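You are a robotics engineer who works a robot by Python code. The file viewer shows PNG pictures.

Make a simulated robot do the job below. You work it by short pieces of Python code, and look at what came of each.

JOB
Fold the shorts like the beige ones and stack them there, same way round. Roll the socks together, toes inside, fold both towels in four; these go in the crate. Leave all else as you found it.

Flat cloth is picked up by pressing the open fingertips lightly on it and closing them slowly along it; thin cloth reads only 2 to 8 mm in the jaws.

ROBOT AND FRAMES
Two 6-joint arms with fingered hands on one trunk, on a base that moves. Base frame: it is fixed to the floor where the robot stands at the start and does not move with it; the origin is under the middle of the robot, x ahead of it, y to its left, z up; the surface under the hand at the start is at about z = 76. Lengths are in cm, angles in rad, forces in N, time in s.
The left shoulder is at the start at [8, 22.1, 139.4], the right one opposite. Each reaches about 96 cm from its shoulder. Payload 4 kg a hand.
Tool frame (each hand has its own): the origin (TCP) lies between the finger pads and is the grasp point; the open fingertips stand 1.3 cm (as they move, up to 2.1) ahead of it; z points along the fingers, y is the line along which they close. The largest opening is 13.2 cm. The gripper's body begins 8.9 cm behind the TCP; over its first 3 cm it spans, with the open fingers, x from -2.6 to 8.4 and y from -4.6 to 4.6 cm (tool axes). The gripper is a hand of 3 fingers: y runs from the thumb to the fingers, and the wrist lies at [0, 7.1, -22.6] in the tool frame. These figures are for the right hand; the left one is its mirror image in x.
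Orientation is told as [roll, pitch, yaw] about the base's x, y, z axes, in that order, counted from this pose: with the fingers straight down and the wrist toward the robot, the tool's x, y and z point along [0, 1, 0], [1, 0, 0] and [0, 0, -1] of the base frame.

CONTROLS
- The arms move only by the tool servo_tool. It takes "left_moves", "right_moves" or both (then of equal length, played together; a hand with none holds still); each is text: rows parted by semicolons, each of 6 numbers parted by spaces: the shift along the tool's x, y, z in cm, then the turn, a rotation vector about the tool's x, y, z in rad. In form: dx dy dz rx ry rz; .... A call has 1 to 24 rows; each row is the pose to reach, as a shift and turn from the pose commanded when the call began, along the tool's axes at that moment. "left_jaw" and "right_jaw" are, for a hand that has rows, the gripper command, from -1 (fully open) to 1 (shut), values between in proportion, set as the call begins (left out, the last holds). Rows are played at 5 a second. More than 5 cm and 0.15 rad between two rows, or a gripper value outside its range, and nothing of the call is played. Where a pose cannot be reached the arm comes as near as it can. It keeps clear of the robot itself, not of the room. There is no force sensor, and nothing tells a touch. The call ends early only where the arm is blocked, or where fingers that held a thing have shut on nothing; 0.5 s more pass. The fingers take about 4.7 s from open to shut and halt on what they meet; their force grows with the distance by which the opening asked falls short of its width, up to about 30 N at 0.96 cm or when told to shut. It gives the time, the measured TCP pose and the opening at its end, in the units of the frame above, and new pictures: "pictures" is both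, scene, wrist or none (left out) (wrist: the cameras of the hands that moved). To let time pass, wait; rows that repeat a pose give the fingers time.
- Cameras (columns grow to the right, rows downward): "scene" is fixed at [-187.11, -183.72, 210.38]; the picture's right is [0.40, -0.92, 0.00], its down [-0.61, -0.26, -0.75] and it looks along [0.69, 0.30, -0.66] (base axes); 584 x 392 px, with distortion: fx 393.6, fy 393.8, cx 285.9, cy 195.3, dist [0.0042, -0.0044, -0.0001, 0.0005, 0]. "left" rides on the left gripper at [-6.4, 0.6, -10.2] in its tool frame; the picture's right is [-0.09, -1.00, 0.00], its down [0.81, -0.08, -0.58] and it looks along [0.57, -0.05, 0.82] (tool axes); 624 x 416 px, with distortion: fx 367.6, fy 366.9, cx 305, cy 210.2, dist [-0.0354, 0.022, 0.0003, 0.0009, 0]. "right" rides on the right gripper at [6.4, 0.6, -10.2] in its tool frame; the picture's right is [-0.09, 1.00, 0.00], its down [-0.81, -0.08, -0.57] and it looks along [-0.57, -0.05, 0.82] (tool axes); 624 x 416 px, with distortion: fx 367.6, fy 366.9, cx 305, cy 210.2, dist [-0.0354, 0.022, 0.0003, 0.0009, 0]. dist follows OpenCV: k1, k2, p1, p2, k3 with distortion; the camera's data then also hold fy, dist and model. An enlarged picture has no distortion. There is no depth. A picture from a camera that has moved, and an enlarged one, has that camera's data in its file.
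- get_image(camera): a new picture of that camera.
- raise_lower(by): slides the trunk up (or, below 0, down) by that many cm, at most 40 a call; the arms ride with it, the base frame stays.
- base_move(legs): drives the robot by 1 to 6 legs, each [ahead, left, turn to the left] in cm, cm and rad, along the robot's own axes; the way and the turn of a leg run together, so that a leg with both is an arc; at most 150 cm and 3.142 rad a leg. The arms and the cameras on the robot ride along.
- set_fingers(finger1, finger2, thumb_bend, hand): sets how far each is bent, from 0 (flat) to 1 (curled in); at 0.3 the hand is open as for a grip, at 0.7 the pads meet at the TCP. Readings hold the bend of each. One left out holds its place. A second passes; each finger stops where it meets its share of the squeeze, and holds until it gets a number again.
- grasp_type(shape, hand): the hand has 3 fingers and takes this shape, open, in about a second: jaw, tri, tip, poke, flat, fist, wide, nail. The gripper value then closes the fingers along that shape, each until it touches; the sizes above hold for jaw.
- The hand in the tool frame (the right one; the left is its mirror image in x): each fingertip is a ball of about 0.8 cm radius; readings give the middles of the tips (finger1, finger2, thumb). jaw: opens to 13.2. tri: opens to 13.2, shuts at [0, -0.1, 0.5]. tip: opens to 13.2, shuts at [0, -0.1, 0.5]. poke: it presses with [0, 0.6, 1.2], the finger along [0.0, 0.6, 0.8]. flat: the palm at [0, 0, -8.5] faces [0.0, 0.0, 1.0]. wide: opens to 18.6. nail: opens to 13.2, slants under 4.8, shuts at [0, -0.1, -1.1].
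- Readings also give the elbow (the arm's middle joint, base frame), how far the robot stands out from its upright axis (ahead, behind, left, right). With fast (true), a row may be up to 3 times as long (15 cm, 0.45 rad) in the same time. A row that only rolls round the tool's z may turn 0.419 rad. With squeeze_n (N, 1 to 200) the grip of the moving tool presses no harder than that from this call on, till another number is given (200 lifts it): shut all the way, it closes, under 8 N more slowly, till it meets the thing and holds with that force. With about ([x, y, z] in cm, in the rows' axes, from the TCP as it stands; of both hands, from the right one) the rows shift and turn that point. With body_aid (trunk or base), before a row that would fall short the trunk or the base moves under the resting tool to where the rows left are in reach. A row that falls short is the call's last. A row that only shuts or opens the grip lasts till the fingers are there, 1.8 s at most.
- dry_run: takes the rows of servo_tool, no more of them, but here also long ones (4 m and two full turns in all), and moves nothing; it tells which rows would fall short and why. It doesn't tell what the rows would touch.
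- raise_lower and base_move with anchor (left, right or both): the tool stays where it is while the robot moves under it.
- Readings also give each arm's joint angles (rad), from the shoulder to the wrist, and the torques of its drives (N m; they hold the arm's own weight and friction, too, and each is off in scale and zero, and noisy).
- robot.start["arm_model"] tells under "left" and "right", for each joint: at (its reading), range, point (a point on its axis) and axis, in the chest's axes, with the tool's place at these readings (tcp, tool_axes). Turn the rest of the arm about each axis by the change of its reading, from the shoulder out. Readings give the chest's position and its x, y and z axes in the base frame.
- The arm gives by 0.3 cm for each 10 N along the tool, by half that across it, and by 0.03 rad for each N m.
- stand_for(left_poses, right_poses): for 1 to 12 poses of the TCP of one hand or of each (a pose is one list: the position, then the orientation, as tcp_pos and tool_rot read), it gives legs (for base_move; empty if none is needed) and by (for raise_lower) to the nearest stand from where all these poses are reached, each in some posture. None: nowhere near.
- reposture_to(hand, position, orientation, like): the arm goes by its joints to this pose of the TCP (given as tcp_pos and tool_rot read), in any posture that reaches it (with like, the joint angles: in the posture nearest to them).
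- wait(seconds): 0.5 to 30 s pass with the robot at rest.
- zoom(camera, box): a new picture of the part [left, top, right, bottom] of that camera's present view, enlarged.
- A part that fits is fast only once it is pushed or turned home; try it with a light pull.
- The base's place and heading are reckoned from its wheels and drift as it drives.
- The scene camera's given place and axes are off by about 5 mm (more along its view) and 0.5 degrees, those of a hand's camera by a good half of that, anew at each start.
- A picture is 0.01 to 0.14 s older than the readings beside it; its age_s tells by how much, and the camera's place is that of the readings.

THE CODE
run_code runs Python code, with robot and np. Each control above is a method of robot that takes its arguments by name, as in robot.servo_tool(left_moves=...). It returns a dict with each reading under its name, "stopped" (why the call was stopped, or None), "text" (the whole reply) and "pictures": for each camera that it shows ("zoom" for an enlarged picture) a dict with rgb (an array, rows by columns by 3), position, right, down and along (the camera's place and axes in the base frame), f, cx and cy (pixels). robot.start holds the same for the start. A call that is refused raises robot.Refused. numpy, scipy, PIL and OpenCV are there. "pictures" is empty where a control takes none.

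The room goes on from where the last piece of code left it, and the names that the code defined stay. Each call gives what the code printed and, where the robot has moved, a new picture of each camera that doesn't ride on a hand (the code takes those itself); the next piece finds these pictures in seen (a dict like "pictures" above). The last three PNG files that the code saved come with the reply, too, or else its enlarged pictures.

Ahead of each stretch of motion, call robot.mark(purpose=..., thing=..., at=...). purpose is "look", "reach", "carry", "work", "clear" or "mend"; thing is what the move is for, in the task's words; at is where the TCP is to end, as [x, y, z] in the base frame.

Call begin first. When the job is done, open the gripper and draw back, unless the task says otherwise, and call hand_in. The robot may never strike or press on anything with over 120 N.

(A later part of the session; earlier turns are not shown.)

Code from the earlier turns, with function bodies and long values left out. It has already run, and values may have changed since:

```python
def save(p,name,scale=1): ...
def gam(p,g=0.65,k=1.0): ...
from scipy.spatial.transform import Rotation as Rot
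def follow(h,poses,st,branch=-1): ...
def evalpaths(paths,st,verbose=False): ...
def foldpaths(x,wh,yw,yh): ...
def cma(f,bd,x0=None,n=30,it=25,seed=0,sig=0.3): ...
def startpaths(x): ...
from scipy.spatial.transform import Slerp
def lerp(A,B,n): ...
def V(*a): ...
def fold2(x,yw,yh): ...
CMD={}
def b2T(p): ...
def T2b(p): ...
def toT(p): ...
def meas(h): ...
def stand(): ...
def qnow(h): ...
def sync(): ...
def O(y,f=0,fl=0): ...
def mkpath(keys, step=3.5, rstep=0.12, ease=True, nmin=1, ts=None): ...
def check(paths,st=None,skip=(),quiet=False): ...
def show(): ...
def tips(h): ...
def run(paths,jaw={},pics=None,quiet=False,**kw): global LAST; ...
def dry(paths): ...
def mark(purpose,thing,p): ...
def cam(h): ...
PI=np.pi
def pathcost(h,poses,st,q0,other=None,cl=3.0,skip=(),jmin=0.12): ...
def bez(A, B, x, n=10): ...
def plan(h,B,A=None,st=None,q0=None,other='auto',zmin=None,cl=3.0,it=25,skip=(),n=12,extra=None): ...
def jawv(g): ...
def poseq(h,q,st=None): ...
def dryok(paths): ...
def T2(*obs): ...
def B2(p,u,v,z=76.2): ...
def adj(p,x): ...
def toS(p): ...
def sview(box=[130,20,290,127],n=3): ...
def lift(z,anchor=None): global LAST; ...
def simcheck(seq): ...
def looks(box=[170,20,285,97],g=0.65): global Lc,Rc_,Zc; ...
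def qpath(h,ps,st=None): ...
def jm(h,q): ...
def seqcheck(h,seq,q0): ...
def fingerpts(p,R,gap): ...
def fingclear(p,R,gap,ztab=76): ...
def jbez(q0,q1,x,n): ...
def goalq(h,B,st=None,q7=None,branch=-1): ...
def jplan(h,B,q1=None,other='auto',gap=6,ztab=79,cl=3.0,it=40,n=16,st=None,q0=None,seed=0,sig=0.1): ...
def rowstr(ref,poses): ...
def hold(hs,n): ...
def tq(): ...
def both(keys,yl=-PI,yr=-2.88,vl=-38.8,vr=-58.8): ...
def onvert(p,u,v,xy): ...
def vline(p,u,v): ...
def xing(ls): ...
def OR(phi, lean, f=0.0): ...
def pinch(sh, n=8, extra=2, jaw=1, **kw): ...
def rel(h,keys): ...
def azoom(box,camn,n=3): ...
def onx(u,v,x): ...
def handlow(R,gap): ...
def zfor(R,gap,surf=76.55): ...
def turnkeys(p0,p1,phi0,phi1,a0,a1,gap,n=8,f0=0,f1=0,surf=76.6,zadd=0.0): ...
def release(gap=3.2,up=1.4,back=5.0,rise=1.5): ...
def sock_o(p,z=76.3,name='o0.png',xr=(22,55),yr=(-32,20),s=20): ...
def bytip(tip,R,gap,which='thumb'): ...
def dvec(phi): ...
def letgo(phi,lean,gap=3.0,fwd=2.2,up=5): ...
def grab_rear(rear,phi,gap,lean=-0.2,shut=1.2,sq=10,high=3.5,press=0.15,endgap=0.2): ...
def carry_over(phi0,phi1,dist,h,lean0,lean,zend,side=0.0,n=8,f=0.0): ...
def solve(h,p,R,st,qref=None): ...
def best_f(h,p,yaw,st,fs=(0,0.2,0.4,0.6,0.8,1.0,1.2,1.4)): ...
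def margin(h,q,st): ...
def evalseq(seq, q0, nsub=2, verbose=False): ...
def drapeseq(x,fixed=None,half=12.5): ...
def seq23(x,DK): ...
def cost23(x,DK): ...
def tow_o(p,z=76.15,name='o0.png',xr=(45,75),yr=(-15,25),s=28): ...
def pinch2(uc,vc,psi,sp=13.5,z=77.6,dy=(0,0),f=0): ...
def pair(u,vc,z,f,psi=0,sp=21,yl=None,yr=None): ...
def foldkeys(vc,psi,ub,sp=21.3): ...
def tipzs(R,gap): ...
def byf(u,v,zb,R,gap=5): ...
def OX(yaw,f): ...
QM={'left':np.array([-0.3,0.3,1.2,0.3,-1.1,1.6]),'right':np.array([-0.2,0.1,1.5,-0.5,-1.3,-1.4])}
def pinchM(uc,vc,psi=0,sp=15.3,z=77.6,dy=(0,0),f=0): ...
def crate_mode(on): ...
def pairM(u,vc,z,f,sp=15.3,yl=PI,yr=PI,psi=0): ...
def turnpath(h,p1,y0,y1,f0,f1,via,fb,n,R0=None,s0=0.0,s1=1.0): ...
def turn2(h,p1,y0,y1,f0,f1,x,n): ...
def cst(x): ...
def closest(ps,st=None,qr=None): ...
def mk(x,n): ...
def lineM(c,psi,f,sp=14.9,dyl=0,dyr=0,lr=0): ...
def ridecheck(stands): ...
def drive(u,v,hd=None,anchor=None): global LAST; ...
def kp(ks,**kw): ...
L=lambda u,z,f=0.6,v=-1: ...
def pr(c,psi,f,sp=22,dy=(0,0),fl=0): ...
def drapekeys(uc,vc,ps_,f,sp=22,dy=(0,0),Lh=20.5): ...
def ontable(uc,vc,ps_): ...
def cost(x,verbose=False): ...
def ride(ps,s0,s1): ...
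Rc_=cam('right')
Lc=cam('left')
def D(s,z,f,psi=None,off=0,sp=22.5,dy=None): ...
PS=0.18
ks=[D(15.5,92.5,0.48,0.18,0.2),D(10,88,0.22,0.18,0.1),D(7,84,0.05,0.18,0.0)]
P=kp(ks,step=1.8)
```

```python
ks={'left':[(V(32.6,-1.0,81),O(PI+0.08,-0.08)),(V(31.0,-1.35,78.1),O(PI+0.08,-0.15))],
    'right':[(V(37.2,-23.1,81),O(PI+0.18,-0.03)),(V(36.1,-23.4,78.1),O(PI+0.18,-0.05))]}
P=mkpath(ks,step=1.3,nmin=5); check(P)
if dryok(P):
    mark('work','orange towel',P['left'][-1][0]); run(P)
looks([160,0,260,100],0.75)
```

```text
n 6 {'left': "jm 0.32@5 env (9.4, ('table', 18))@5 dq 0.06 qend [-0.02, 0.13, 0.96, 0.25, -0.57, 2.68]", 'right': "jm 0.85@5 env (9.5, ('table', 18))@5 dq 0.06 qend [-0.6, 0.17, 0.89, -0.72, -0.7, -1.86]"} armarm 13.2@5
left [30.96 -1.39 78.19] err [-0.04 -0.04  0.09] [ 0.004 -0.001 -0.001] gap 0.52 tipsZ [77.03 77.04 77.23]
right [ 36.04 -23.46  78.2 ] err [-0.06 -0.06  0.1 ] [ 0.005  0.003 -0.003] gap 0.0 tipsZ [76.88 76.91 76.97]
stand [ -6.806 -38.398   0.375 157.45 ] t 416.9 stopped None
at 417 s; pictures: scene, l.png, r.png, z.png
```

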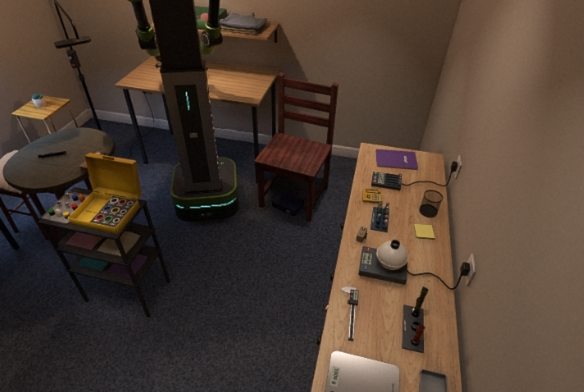

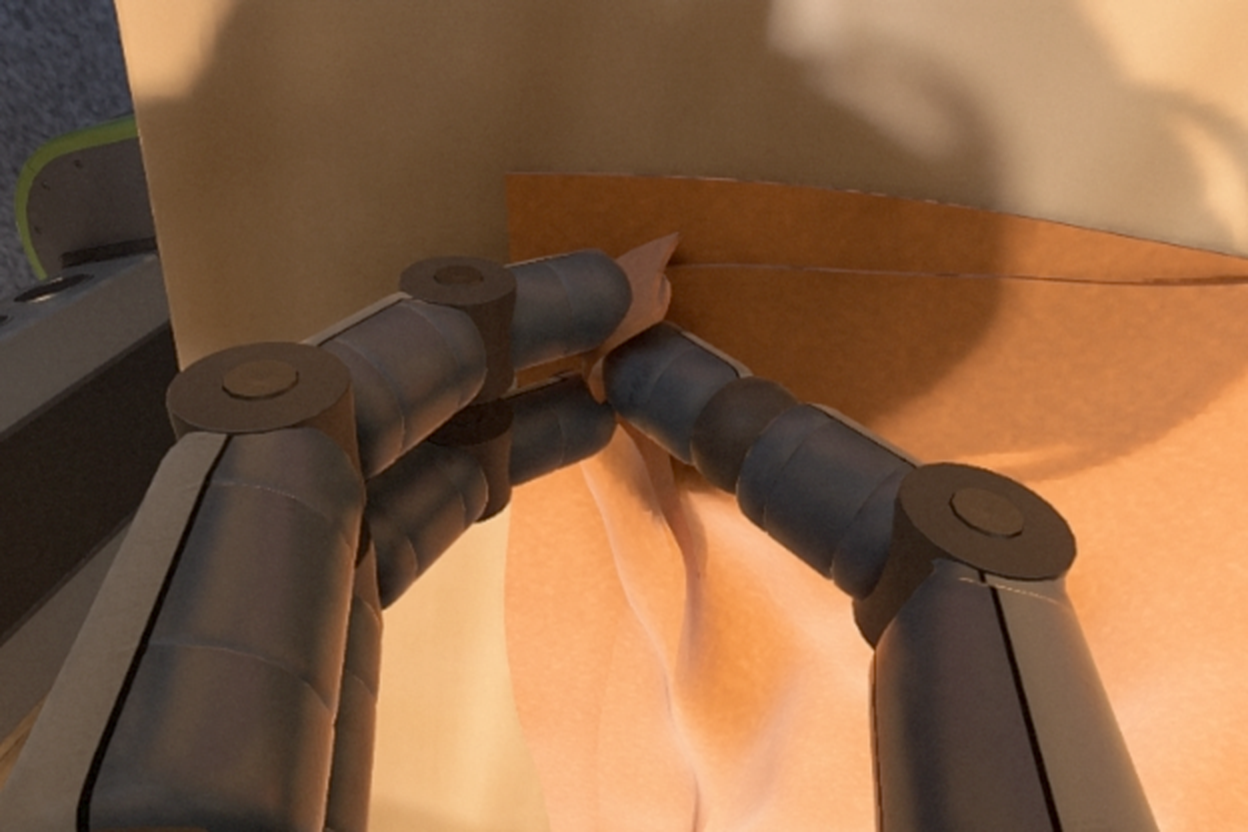

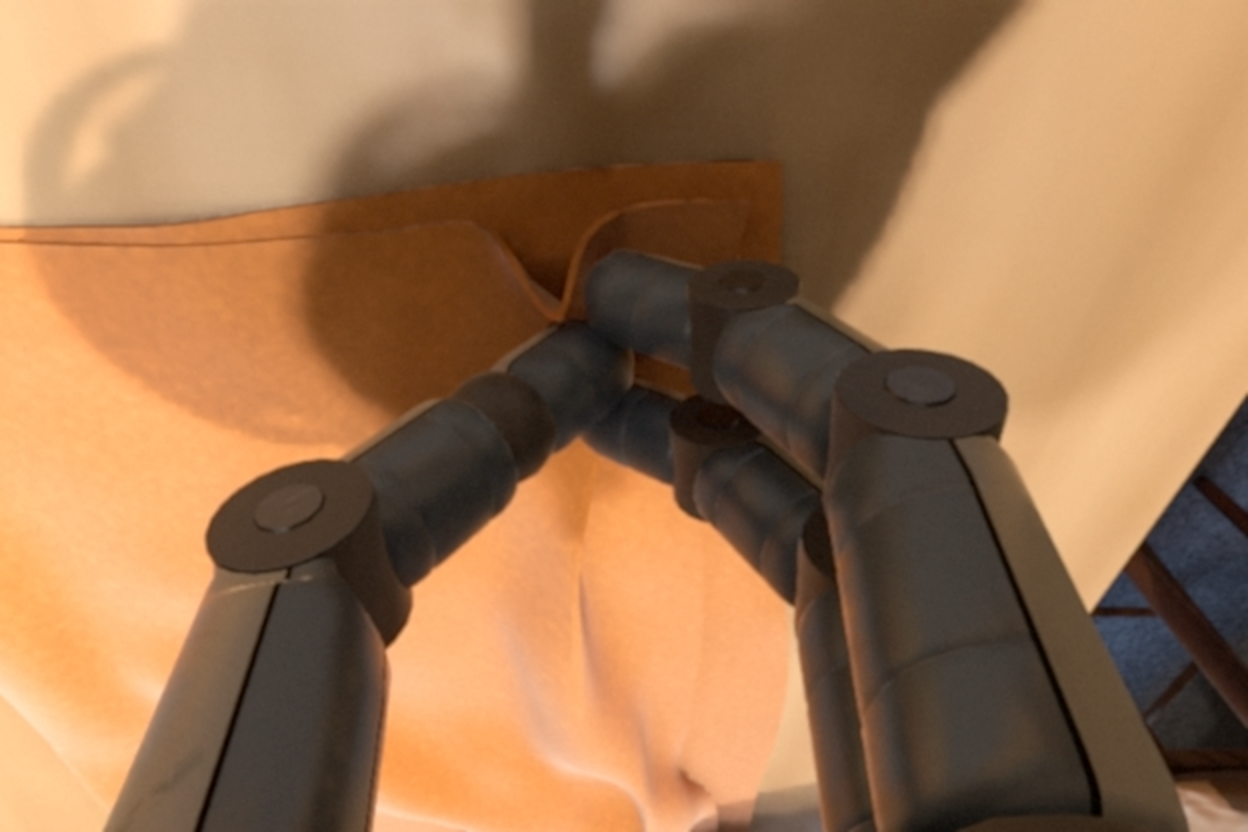

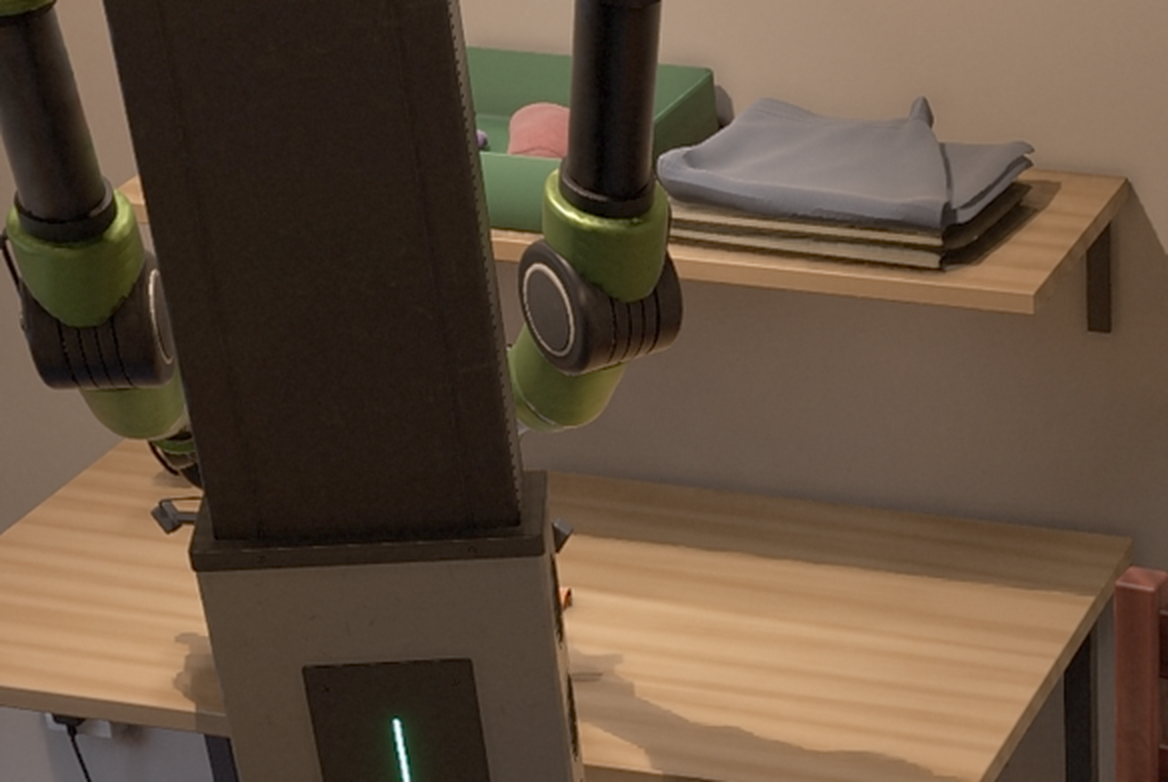

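```python
Rl=O(PI+0.08,-0.15); Rr=O(PI+0.18,-0.05)
P={'left':[(V(30.5,-0.9,78.1),Rl),(V(30.4,-0.45,77.75),Rl),(V(30.9,-0.4,77.6),Rl),(V(31.3,-0.4,77.6),Rl)],
   'right':[(V(36.2,-23.5,78.05),Rr),(V(36.3,-23.55,77.95),Rr),(V(36.35,-23.55,77.9),Rr),(V(36.35,-23.55,77.9),Rr)]}
check(P); mark('work','orange towel',P['left'][-1][0]); run(P,quiet=True)
Lc=cam('left'); save(gam(Lc,0.75),'l0.png',2)
P={'left':[(V(31.3,-0.4,77.75+0.06*i),Rl) for i in range(6)],'right':[(V(36.35,-23.55,77.95+0.04*i),Rr) for i in range(6)]}
mark('clear','orange towel',P['left'][-1][0]); run(P,jaw={'left':jawv(4.5),'right':jawv(4.5)})
Lc=cam('left'); Rc_=cam('right'); save(gam(Lc,0.75),'l.png',2); save(gam(Rc_,0.75),'r.png',2)
```

```text
n 4 {'left': "jm 0.34@0 env (8.9, ('table', 18))@2 dq 0.03 qend [0.0, 0.16, 0.89, 0.28, -0.54, 2.64]", 'right': "jm 0.83@2 env (9.3, ('table', 18))@1 dq 0.03 qend [-0.59, 0.17, 0.87, -0.73, -0.69, -1.86]"} armarm 13.9@0
left [31.4  -0.41 78.18] err [ 0.1  -0.01  0.13] [ 0.004 -0.006 -0.001] gap 4.73 tipsZ [77.32 77.26 76.42]
right [ 36.34 -23.64  78.17] err [-0.01 -0.09  0.02] [ 0.005  0.003 -0.004] gap 4.5 tipsZ [76.99 77.08 76.83]
stand [ -6.796 -38.4     0.375 157.45 ] t 420.1 stopped None
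at 420 s; pictures: scene, l0.png, l.png, r.png
```

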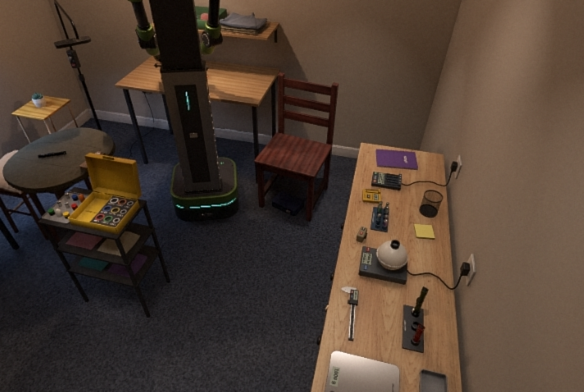

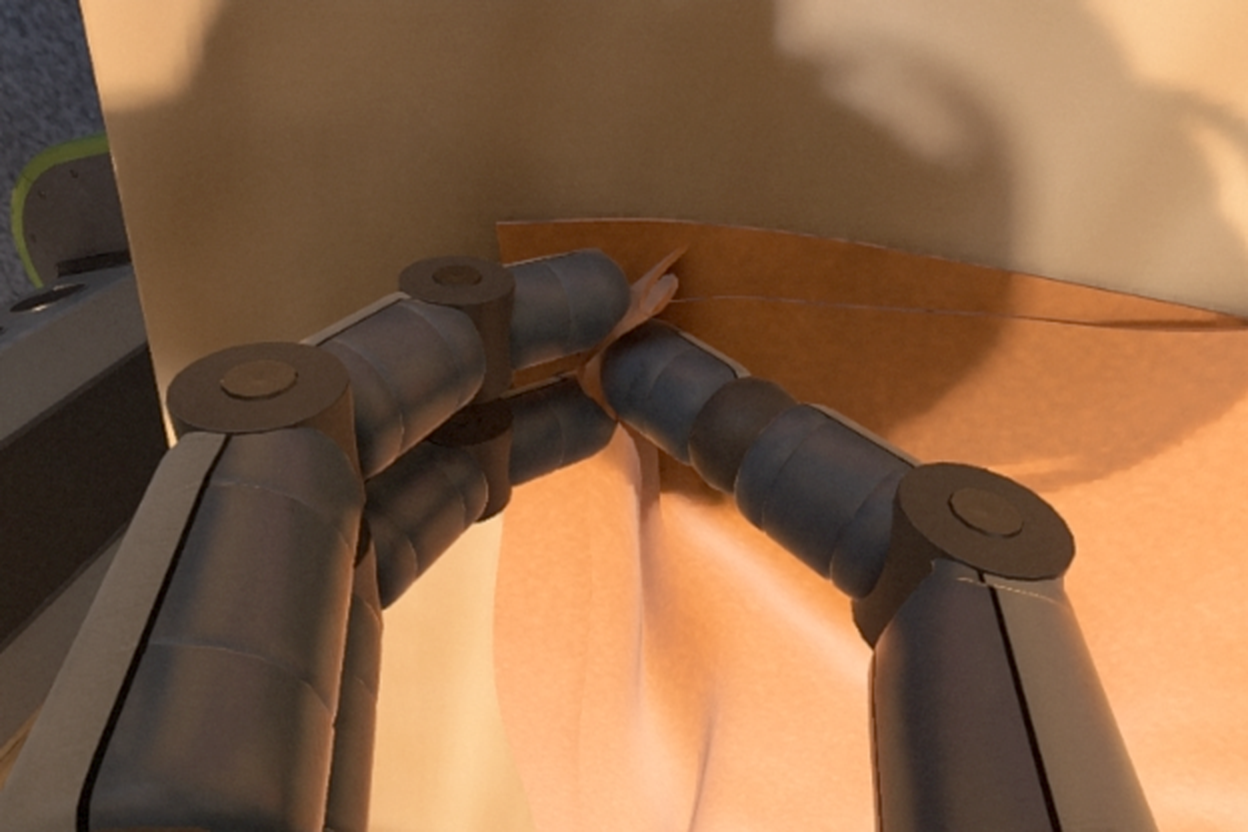

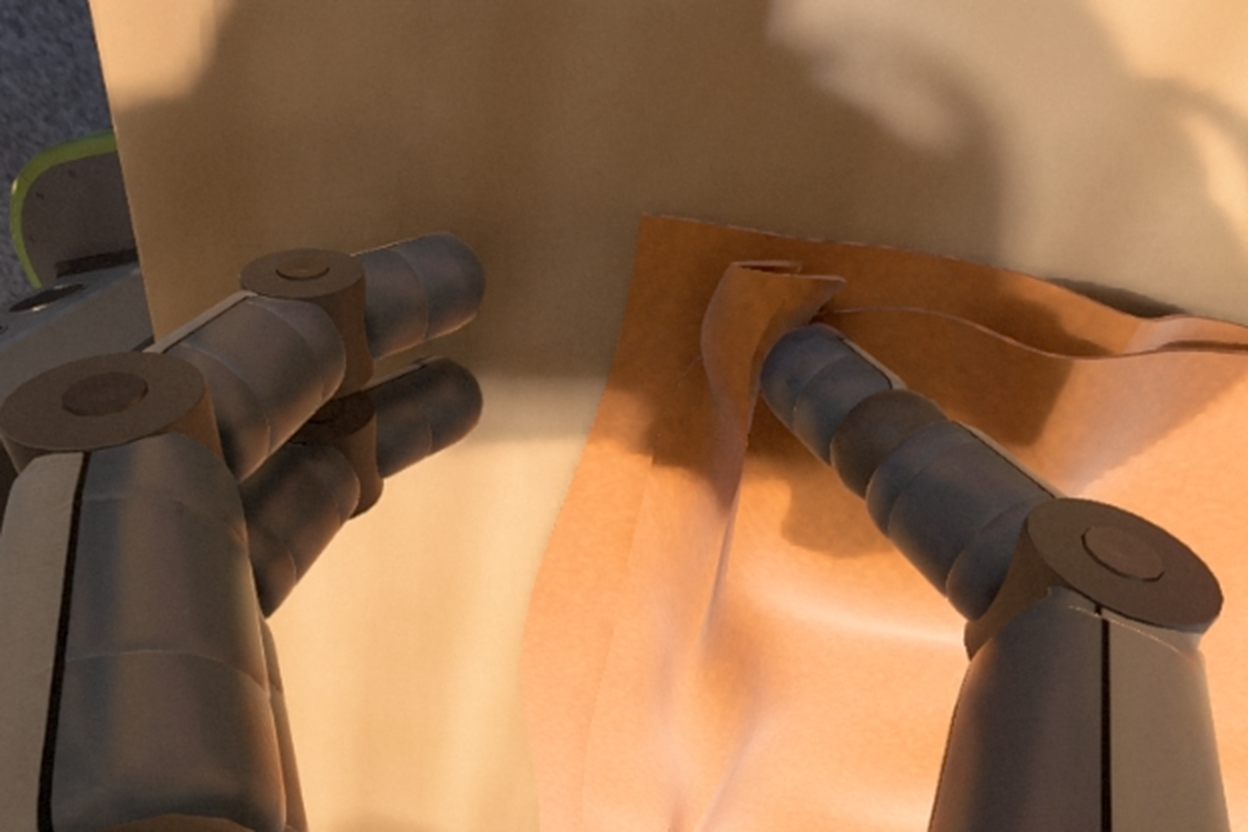

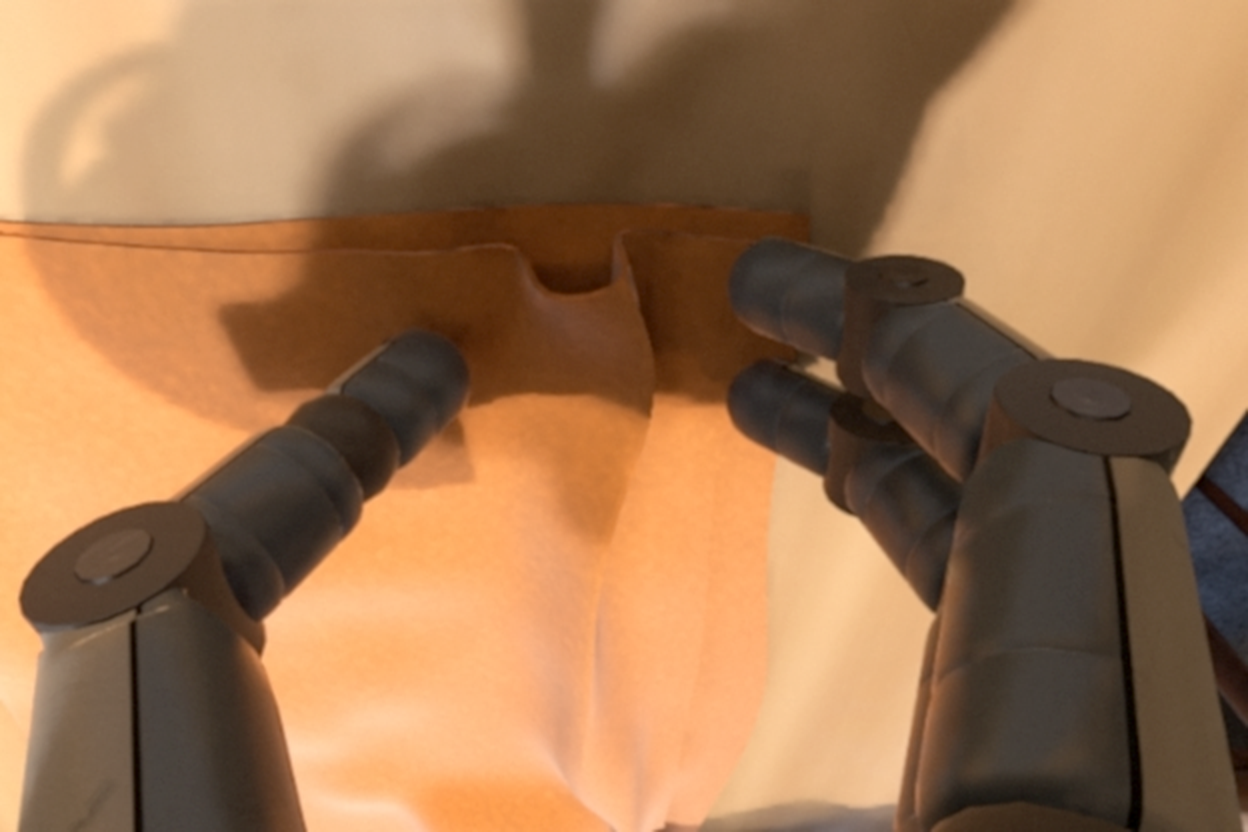

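```python
a=azoom([300,90,480,240],'left'); save(gam(a,0.65),'a.png',2); Za=a
b=azoom([250,300,420,416],'right'); save(gam(b,0.8),'b.png',2)
for n,(p,u,v,z) in {'BL':(Lc,641,214,76.15),'c1':(Lc,733,263,76.6),'c2':(Lc,800,263,76.4),'c3':(Lc,845,282,77.5),'edge':(Lc,650,460,76.3),'lower edge':(Lc,520,640,76.15),'BR':(Rc_,806,214,76.15),'arch':(Rc_,570,292,77.3)}.items():
    print(n,np.round(B2(p,u,v,z),1))
print(np.round(tips('left'),1))
```

```text
BL [31.2  1.8 76.2]
c1 [32.9  1.5 76.6]
c2 [34.   1.6 76.4]
c3 [34.6  1.9 77.5]
edge [32.4 -3.1 76.3]
lower edge [30.3 -9.9 76.2]
BR [ 33.  -26.1  76.2]
arch [ 37.  -24.9  77.3]
[[28.3  0.6 78.1]
 [28.4 -1.9 78.1]
 [34.7 -0.2 77.2]]
at 420 s; pictures: a.png, b.png
```

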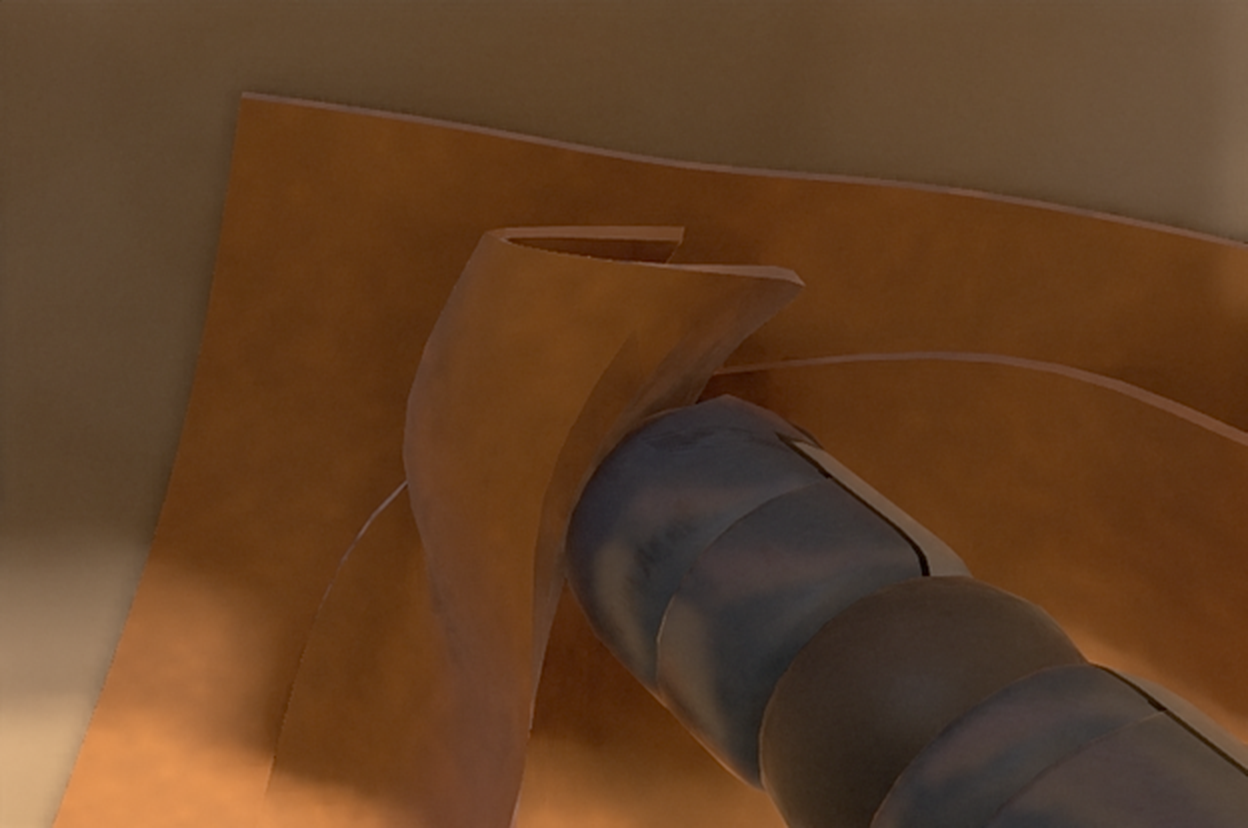

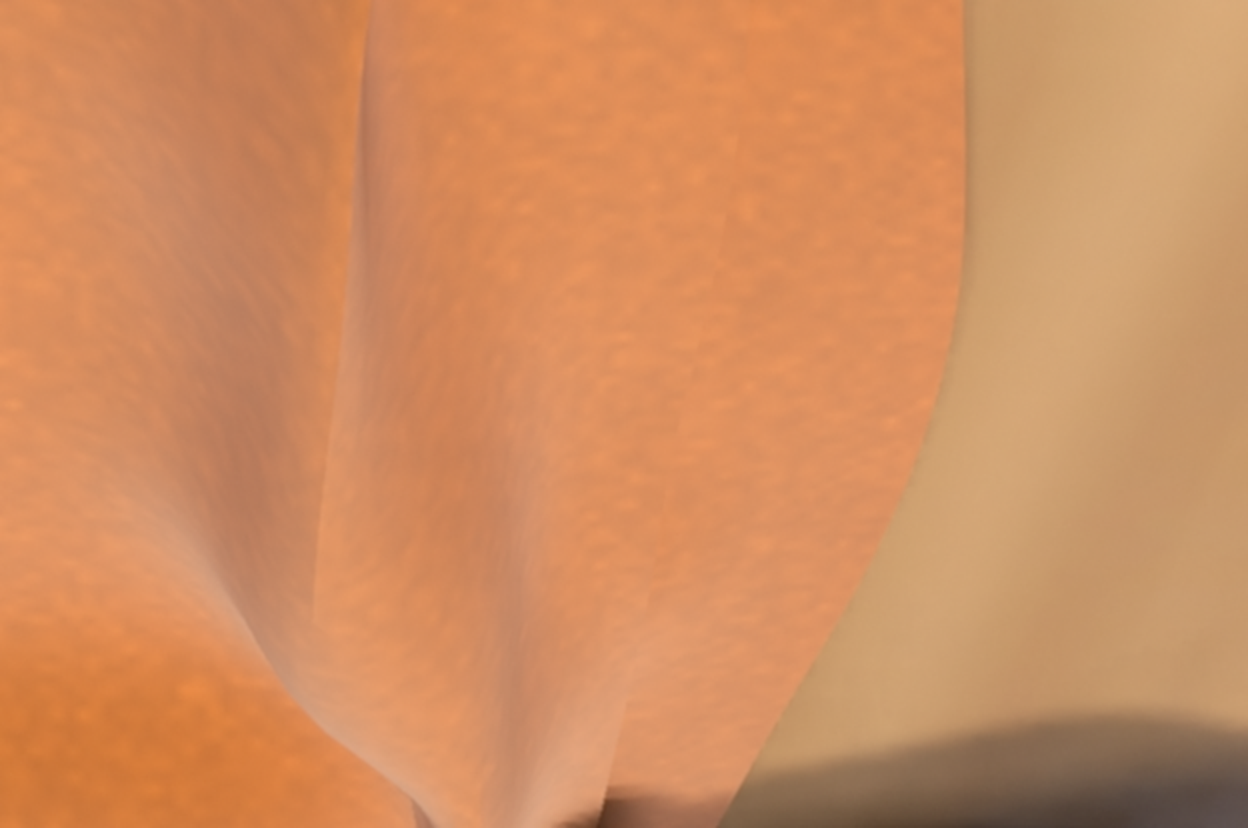

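```python
P={'left':[(V(30.6,-0.6,77.95),Rl),(V(29.7,-0.9,77.95),Rl),(V(28.9,-1.2,77.95),Rl),(V(28.7,-1.25,78.3),Rl),(V(28.8,-1.25,79.6),O(PI+0.05,-0.12)),(V(29.5,-1.5,82),O(PI,-0.06)),(V(30.8,-2,84.5),O(PI-0.1,0))],
   'right':[(V(36.35,-23.55,78.2+0.02*i*i*i),Rr) for i in range(7)]}
check(P)
if dryok(P):
    mark('mend','orange towel',P['left'][-1][0]); run(P)
looks([160,0,260,100],0.8); OR6=(Lc,Rc_)
```

```text
n 7 {'left': "jm 0.35@3 env (9.2, ('table', 18))@0 dq 0.14 qend [0.04, -0.05, 1.35, 0.49, -0.73, 2.36]", 'right': "jm 0.86@0 env (9.6, ('table', 18))@0 dq 0.10 qend [-0.59, 0.08, 1.14, -0.61, -0.83, -2.03]"} armarm 13.3@6
left [30.8  -2.05 84.55] err [ 0.   -0.05  0.05] [ 0.002 -0.     0.003] gap 4.58 tipsZ [83.24 83.2  83.44]
right [ 36.29 -23.62  82.54] err [-0.06 -0.07  0.02] [ 0.003  0.002 -0.002] gap 4.5 tipsZ [81.36 81.45 81.2 ]
stand [ -6.806 -38.398   0.375 157.45 ] t 422.2 stopped None
at 422 s; pictures: scene, l.png, r.png, z.png
```

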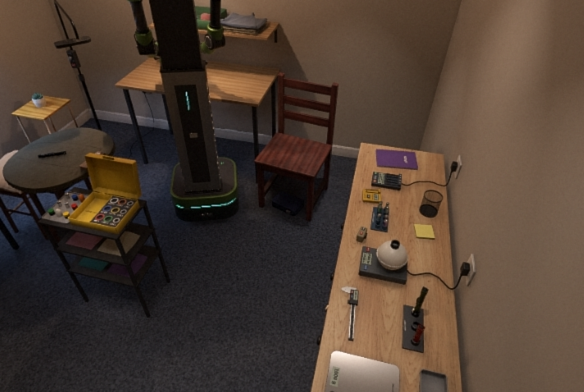

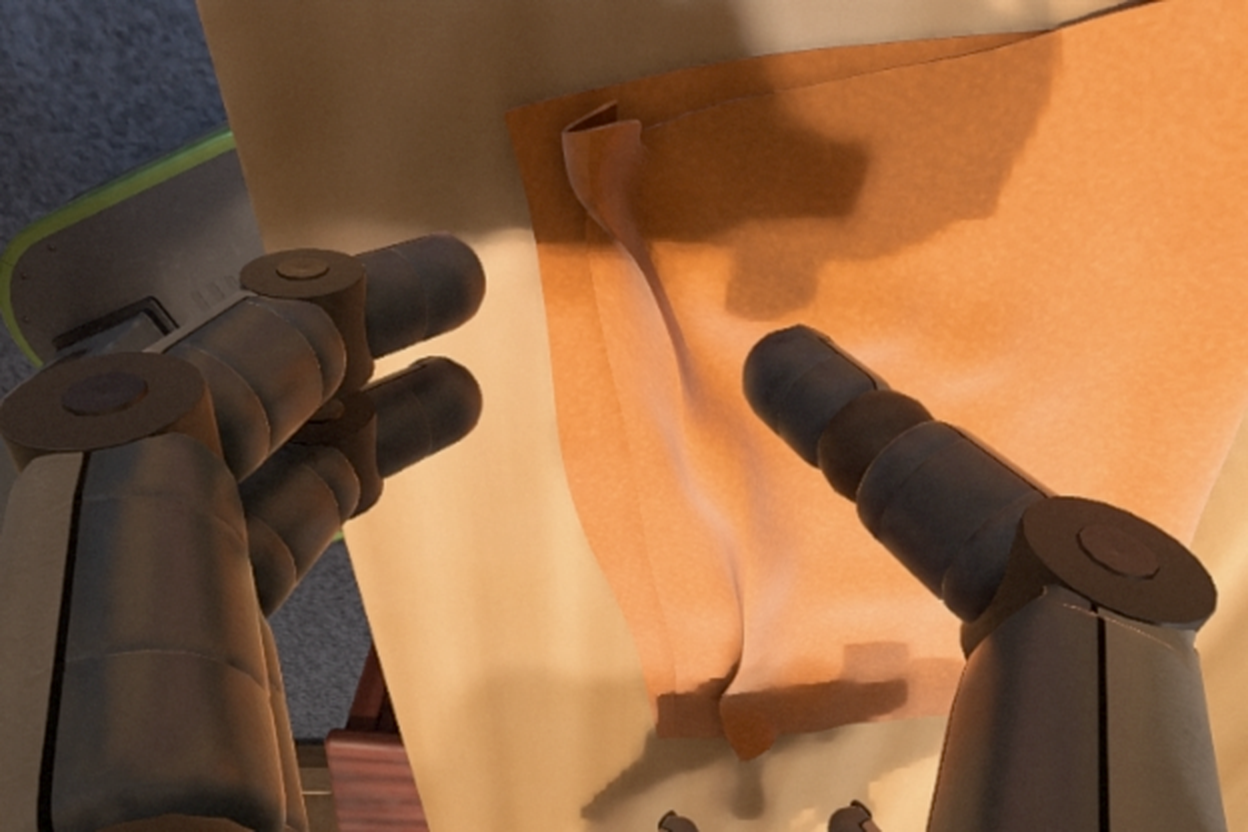

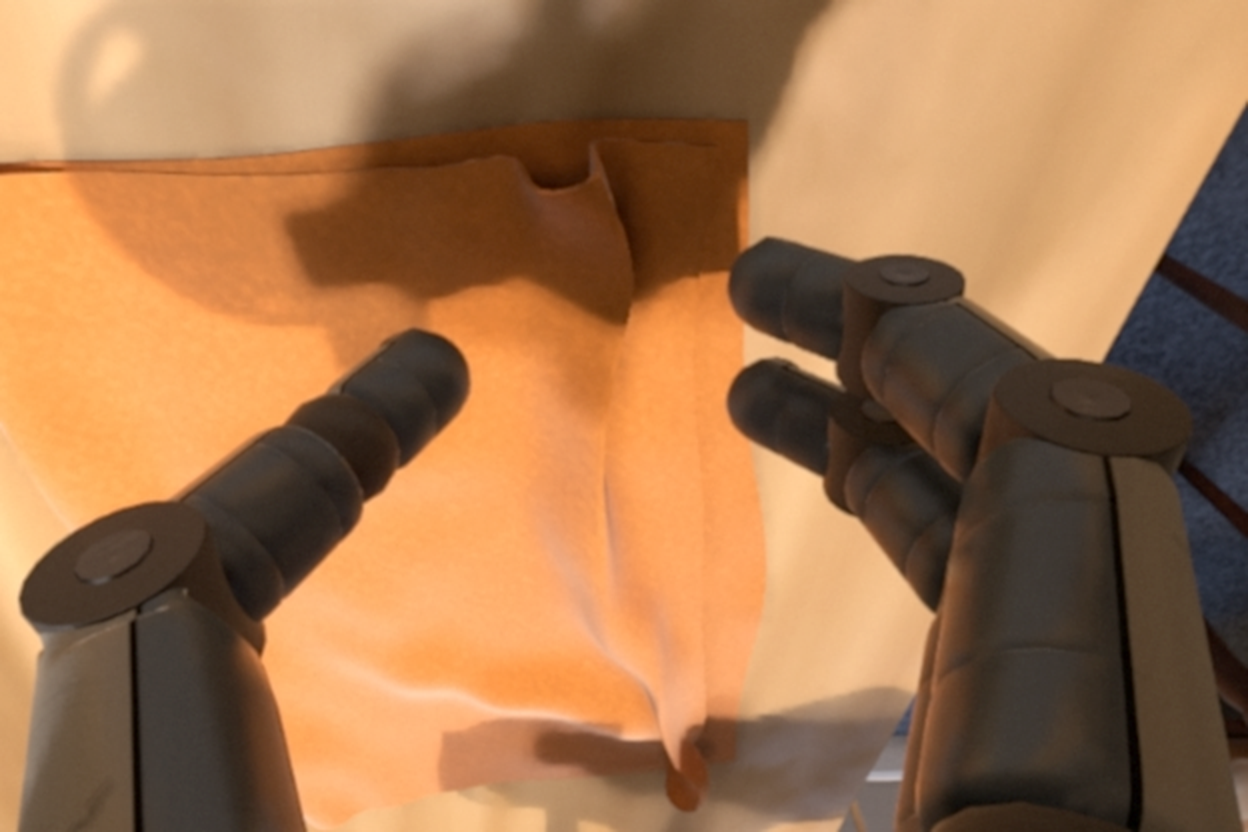

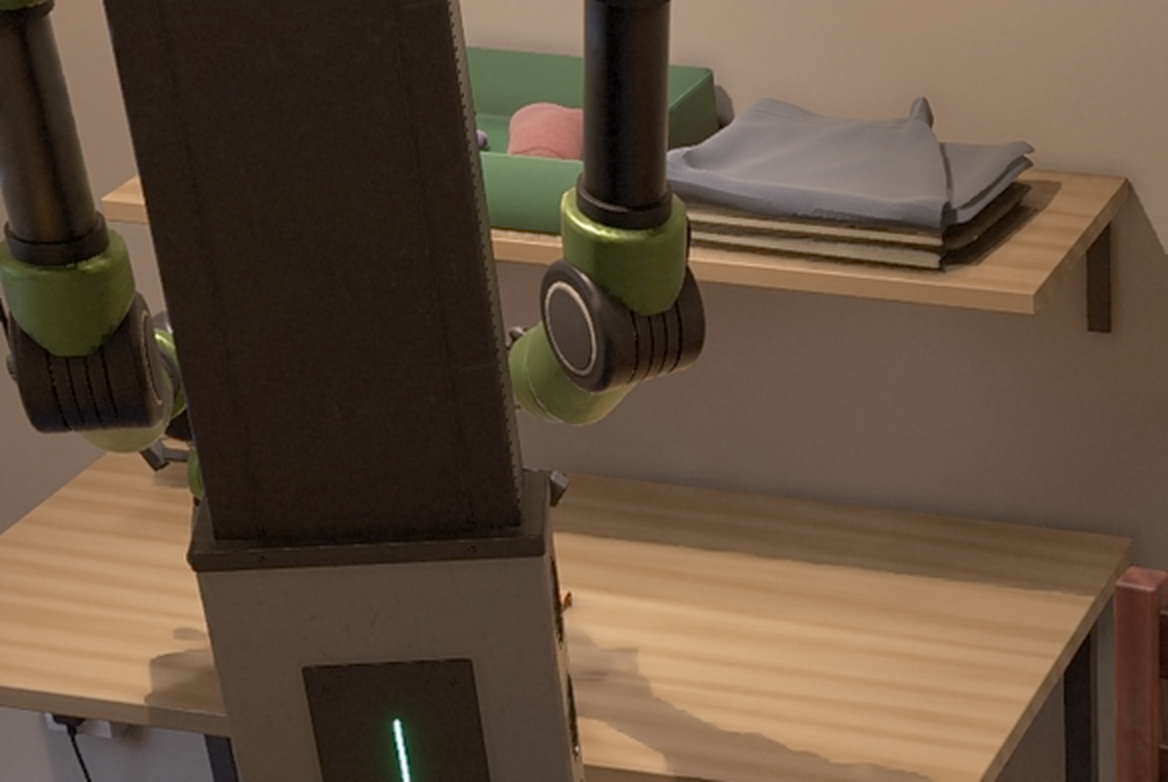

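```python
for n,(p,u,v,z) in {'BL':(Lc,506,112,76.15),'sideL':(Lc,1050,31,76.2),'sideL2':(Lc,1160,2,76.6),'topL':(Lc,650,126,76.4),'hem low mid':(Lc,575,510,76.15),'hem top mid':(Lc,632,490,76.35),'fold1':(Lc,1245,410,76.6),'fold2':(Lc,1197,535,76.6),'BR':(Rc_,748,121,76.15),'topR':(Rc_,715,146,76.35),'sideR':(Rc_,5,167,76.5),'hem low':(Rc_,765,590,76.15),'hem top':(Rc_,703,590,76.35),'foldR':(Rc_,3,425,76.6),'foldR2':(Rc_,70,525,76.6),'foldL':(Rc_,315,828,76.8)}.items():
    print(n,np.round(B2(p,u,v,z),1))
Qn={h:qnow(h) for h in('left','right')}
res=[]
for ub in(-4,-1,2,4):
  for vb in(-14,-10,-6):
    for hd in(-0.1,0,0.1,0.2,0.3):
      for z in(148,153,157.4):
        w,t,q=evalseq([((ub,vb,hd,z),pinchM(40.7,-11,0.15,15,77.5))],QM,1); res.append((round(w,1),round(float(min(q['left'][2],q['right'][2])),2),ub,vb,hd,z))
res.sort(reverse=True); print([r for r in res if r[1]>0.5][:20])
```

```text
BL [28.3  0.4 76.2]
sideL [40.7  2.1 76.2]
sideL2 [42.7  2.7 76.6]
topL [31.7  0.1 76.4]
hem low mid [ 29.5 -12.4  76.2]
hem top mid [ 31.4 -11.3  76.4]
fold1 [49.9 -8.1 76.6]
fold2 [ 50.8 -13.3  76.6]
BR [ 33.2 -26.5  76.2]
topR [ 33.9 -26.   76.4]
sideR [ 48.8 -24.6  76.5]
hem low [ 29.7 -11.7  76.2]
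hem top [ 31.9 -11.9  76.4]
foldR [ 51.3 -17.9  76.6]
foldR2 [ 50.8 -14.3  76.6]
foldL [46.4  3.2 76.8]
[(4.2, 0.54, 4, -6, 0.1, 157.4), (4.1, 0.59, 2, -6, 0, 157.4), (4.0, 0.56, -1, -6, -0.1, 157.4), (3.9, 0.72, 4, -6, 0, 157.4), (3.8, 0.52, 2, -10, 0.1, 157.4), (3.7, 0.85, 4, -6, -0.1, 157.4), (3.7, 0.75, 2, -6, -0.1, 157.4), (3.5, 0.68, 4, -10, 0.1, 157.4), (3.4, 0.71, 2, -10, 0, 157.4), (3.3, 0.82, 4, -10, 0, 157.4), (3.3, 0.68, -1, -10, -0.1, 157.4), (3.3, 0.63, 4, -6, 0.3, 153), (3.3, 0.61, 4, -14, 0.2, 157.4), (3.2, 0.67, 2, -6, 0.2, 153), (3.2, 0.64, 2, -14, 0.1, 157.4), (3.2, 0.63, -1, -6, 0.1, 153), (3.2, 0.6, -1, -14, 0, 157.4), (3.2, 0.59, -4, -6, 0, 153), (3.1, 0.93, 4, -10, -0.1, 157.4), (3.1, 0.84, 2, -10, -0.1, 157.4)]
at 422 s; pictures: none, as the robot has not moved
```

```python
C=(2,-9,0.03,157.45); B=stand(); PSI=0.13
fin=lineM((41,-11.75,77.5),PSI,0,14.2)
evalseq([(C,fin)],QM,1,True)
for c,f,lr in[((38,-12.1,85),0.1,0),((38,-12.1,85),0.1,0.1),((39,-12,86),0.15,0.1),((39,-12,87),0.2,0.1)]:
    pre=lineM(c,PSI,f,15,lr=lr); evalseq([(C,pre)],QM,1,True)
pre=lineM((38.5,-12.1,86),PSI,0.12,15,lr=0.05); k0=ride(pre,C,B); print({h:np.round(k0[h][0],1) for h in k0})
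mid={h:((CMD[h][0]+k0[h][0])/2+V(2 if h=='left' else -1,0,1.5),Slerp([0,1],Rot.from_matrix([CMD[h][1],k0[h][1]]))(0.5).as_matrix()) for h in k0}
P=kp([mid,k0],step=3.5); check(P)
```

```text
[ 48. -11.  78.] 3.1 {'left': (0.56, (5.3, ('shelf', 14)), [-0.5, 0.3, 0.6, 0.9, -0.8, 1.5]), 'right': (0.45, (8.9, ('table', 18)), [-0.8, 0.1, 1.0, -0.5, -1.6, -0.7]), 'aa': 3.1}
[ 45. -11.  85.] 1.9 {'left': (1.0, (4.3, ('shelf', 14)), [-0.5, 0.0, 1.3, 0.7, -0.9, 1.8]), 'right': (0.2, (16.3, ('table', 18)), [-1.0, -0.2, 1.5, -0.5, -1.8, -0.7]), 'aa': 1.9}
[ 45. -11.  85.] 3.2 {'left': (1.0, (4.3, ('shelf', 14)), [-0.5, 0.0, 1.3, 0.7, -0.9, 1.8]), 'right': (0.29, (16.3, ('table', 18)), [-0.9, -0.2, 1.5, -0.5, -1.7, -0.7]), 'aa': 3.2}
[ 46. -11.  86.] 3.2 {'left': (0.97, (4.3, ('shelf', 14)), [-0.5, 0.0, 1.3, 0.7, -0.9, 1.8]), 'right': (0.28, (17.3, ('table', 18)), [-0.9, -0.2, 1.6, -0.5, -1.7, -0.7]), 'aa': 3.2}
[ 46. -11.  87.] 3.2 {'left': (0.92, (5.4, ('shelf', 14)), [-0.5, -0.0, 1.4, 0.6, -0.9, 1.8]), 'right': (0.27, (18.2, ('table', 18)), [-0.9, -0.2, 1.6, -0.5, -1.7, -0.6]), 'aa': 3.2}
{'left': array([ 35.3, -25.5,  86. ]), 'right': array([ 21.9, -32.4,  86. ])}
n 11 {'left': "jm 0.67@0 env (13.7, ('shelf', 19))@8 dq 0.06 qend [-0.52, 0.03, 1.3, 0.66, -0.9, 1.84]", 'right': "jm 0.23@10 env (14.5, ('table', 18))@0 dq 0.15 qend [-0.93, -0.19, 1.54, -0.52, -1.78, -0.7]"} armarm 2.5@10
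at 422 s; pictures: none, as the robot has not moved
```

```python
pre=lineM((38.3,-12.1,86),PSI,0.14,15,lr=0.1); k0=ride(pre,C,B)
mid={h:((CMD[h][0]+k0[h][0])/2+V(2 if h=='left' else -1,0,1.5),Slerp([0,1],Rot.from_matrix([CMD[h][1],k0[h][1]]))(0.5).as_matrix()) for h in k0}
P=kp([mid,k0],step=3.5); check(P)
if dryok(P):
    mark('reach','orange towel',pre['left'][0]); run(P,jaw={'left':jawv(6.5),'right':jawv(6.5)})
    ridecheck([tuple(np.array(B)+(np.array(C)-np.array(B))*t) for t in(0.25,0.5,0.75,1)])
    drive(*C[:3])
looks([160,0,260,100],0.8); OR7=(Lc,Rc_)
```

```text
n 12 {'left': "jm 0.67@0 env (13.9, ('shelf', 19))@9 dq 0.06 qend [-0.53, 0.01, 1.32, 0.66, -0.88, 1.84]", 'right': "jm 0.27@11 env (14.4, ('table', 18))@0 dq 0.14 qend [-0.92, -0.23, 1.57, -0.5, -1.73, -0.68]"} armarm 3.2@11
left [ 35.07 -25.71  86.  ] err [-0.01 -0.1   0.  ] [ 0.    -0.002  0.002] gap 6.42 tipsZ [84.76 84.41 85.  ]
right [ 21.67 -32.49  85.97] err [-0.06 -0.01 -0.03] [-0.     0.001  0.003] gap 6.42 tipsZ [84.87 85.23 84.41]
stand [ -6.857 -38.532   0.375 157.45 ] t 425.7 stopped None
[ -4.6 -31.    0.3 157.4] [(11.6, ('shelf', 19)), (17.4, ('table', 18))]
[ -2.4 -23.7   0.2 157.4] [(10.0, ('shelf', 19)), (17.4, ('table', 18))]
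[ -0.2 -16.3   0.1 157.4] [(7.7, ('shelf', 14)), (17.4, ('table', 18))]
[  2.   -9.    0.  157.4] [(4.9, ('shelf', 14)), (17.4, ('table', 18))]
left [ 45.64 -10.91  86.05] err [0. 0. 0.] [0. 0. 0.] gap 6.42 tipsZ [84.82 84.47 85.03]
right [ 30.75 -12.74  85.99] err [0. 0. 0.] [0. 0. 0.] gap 6.42 tipsZ [84.9  85.26 84.42]
stand [  1.806  -8.864   0.027 157.45 ] t 427.9 stopped None
at 428 s; pictures: scene, l.png, r.png, z.png
```

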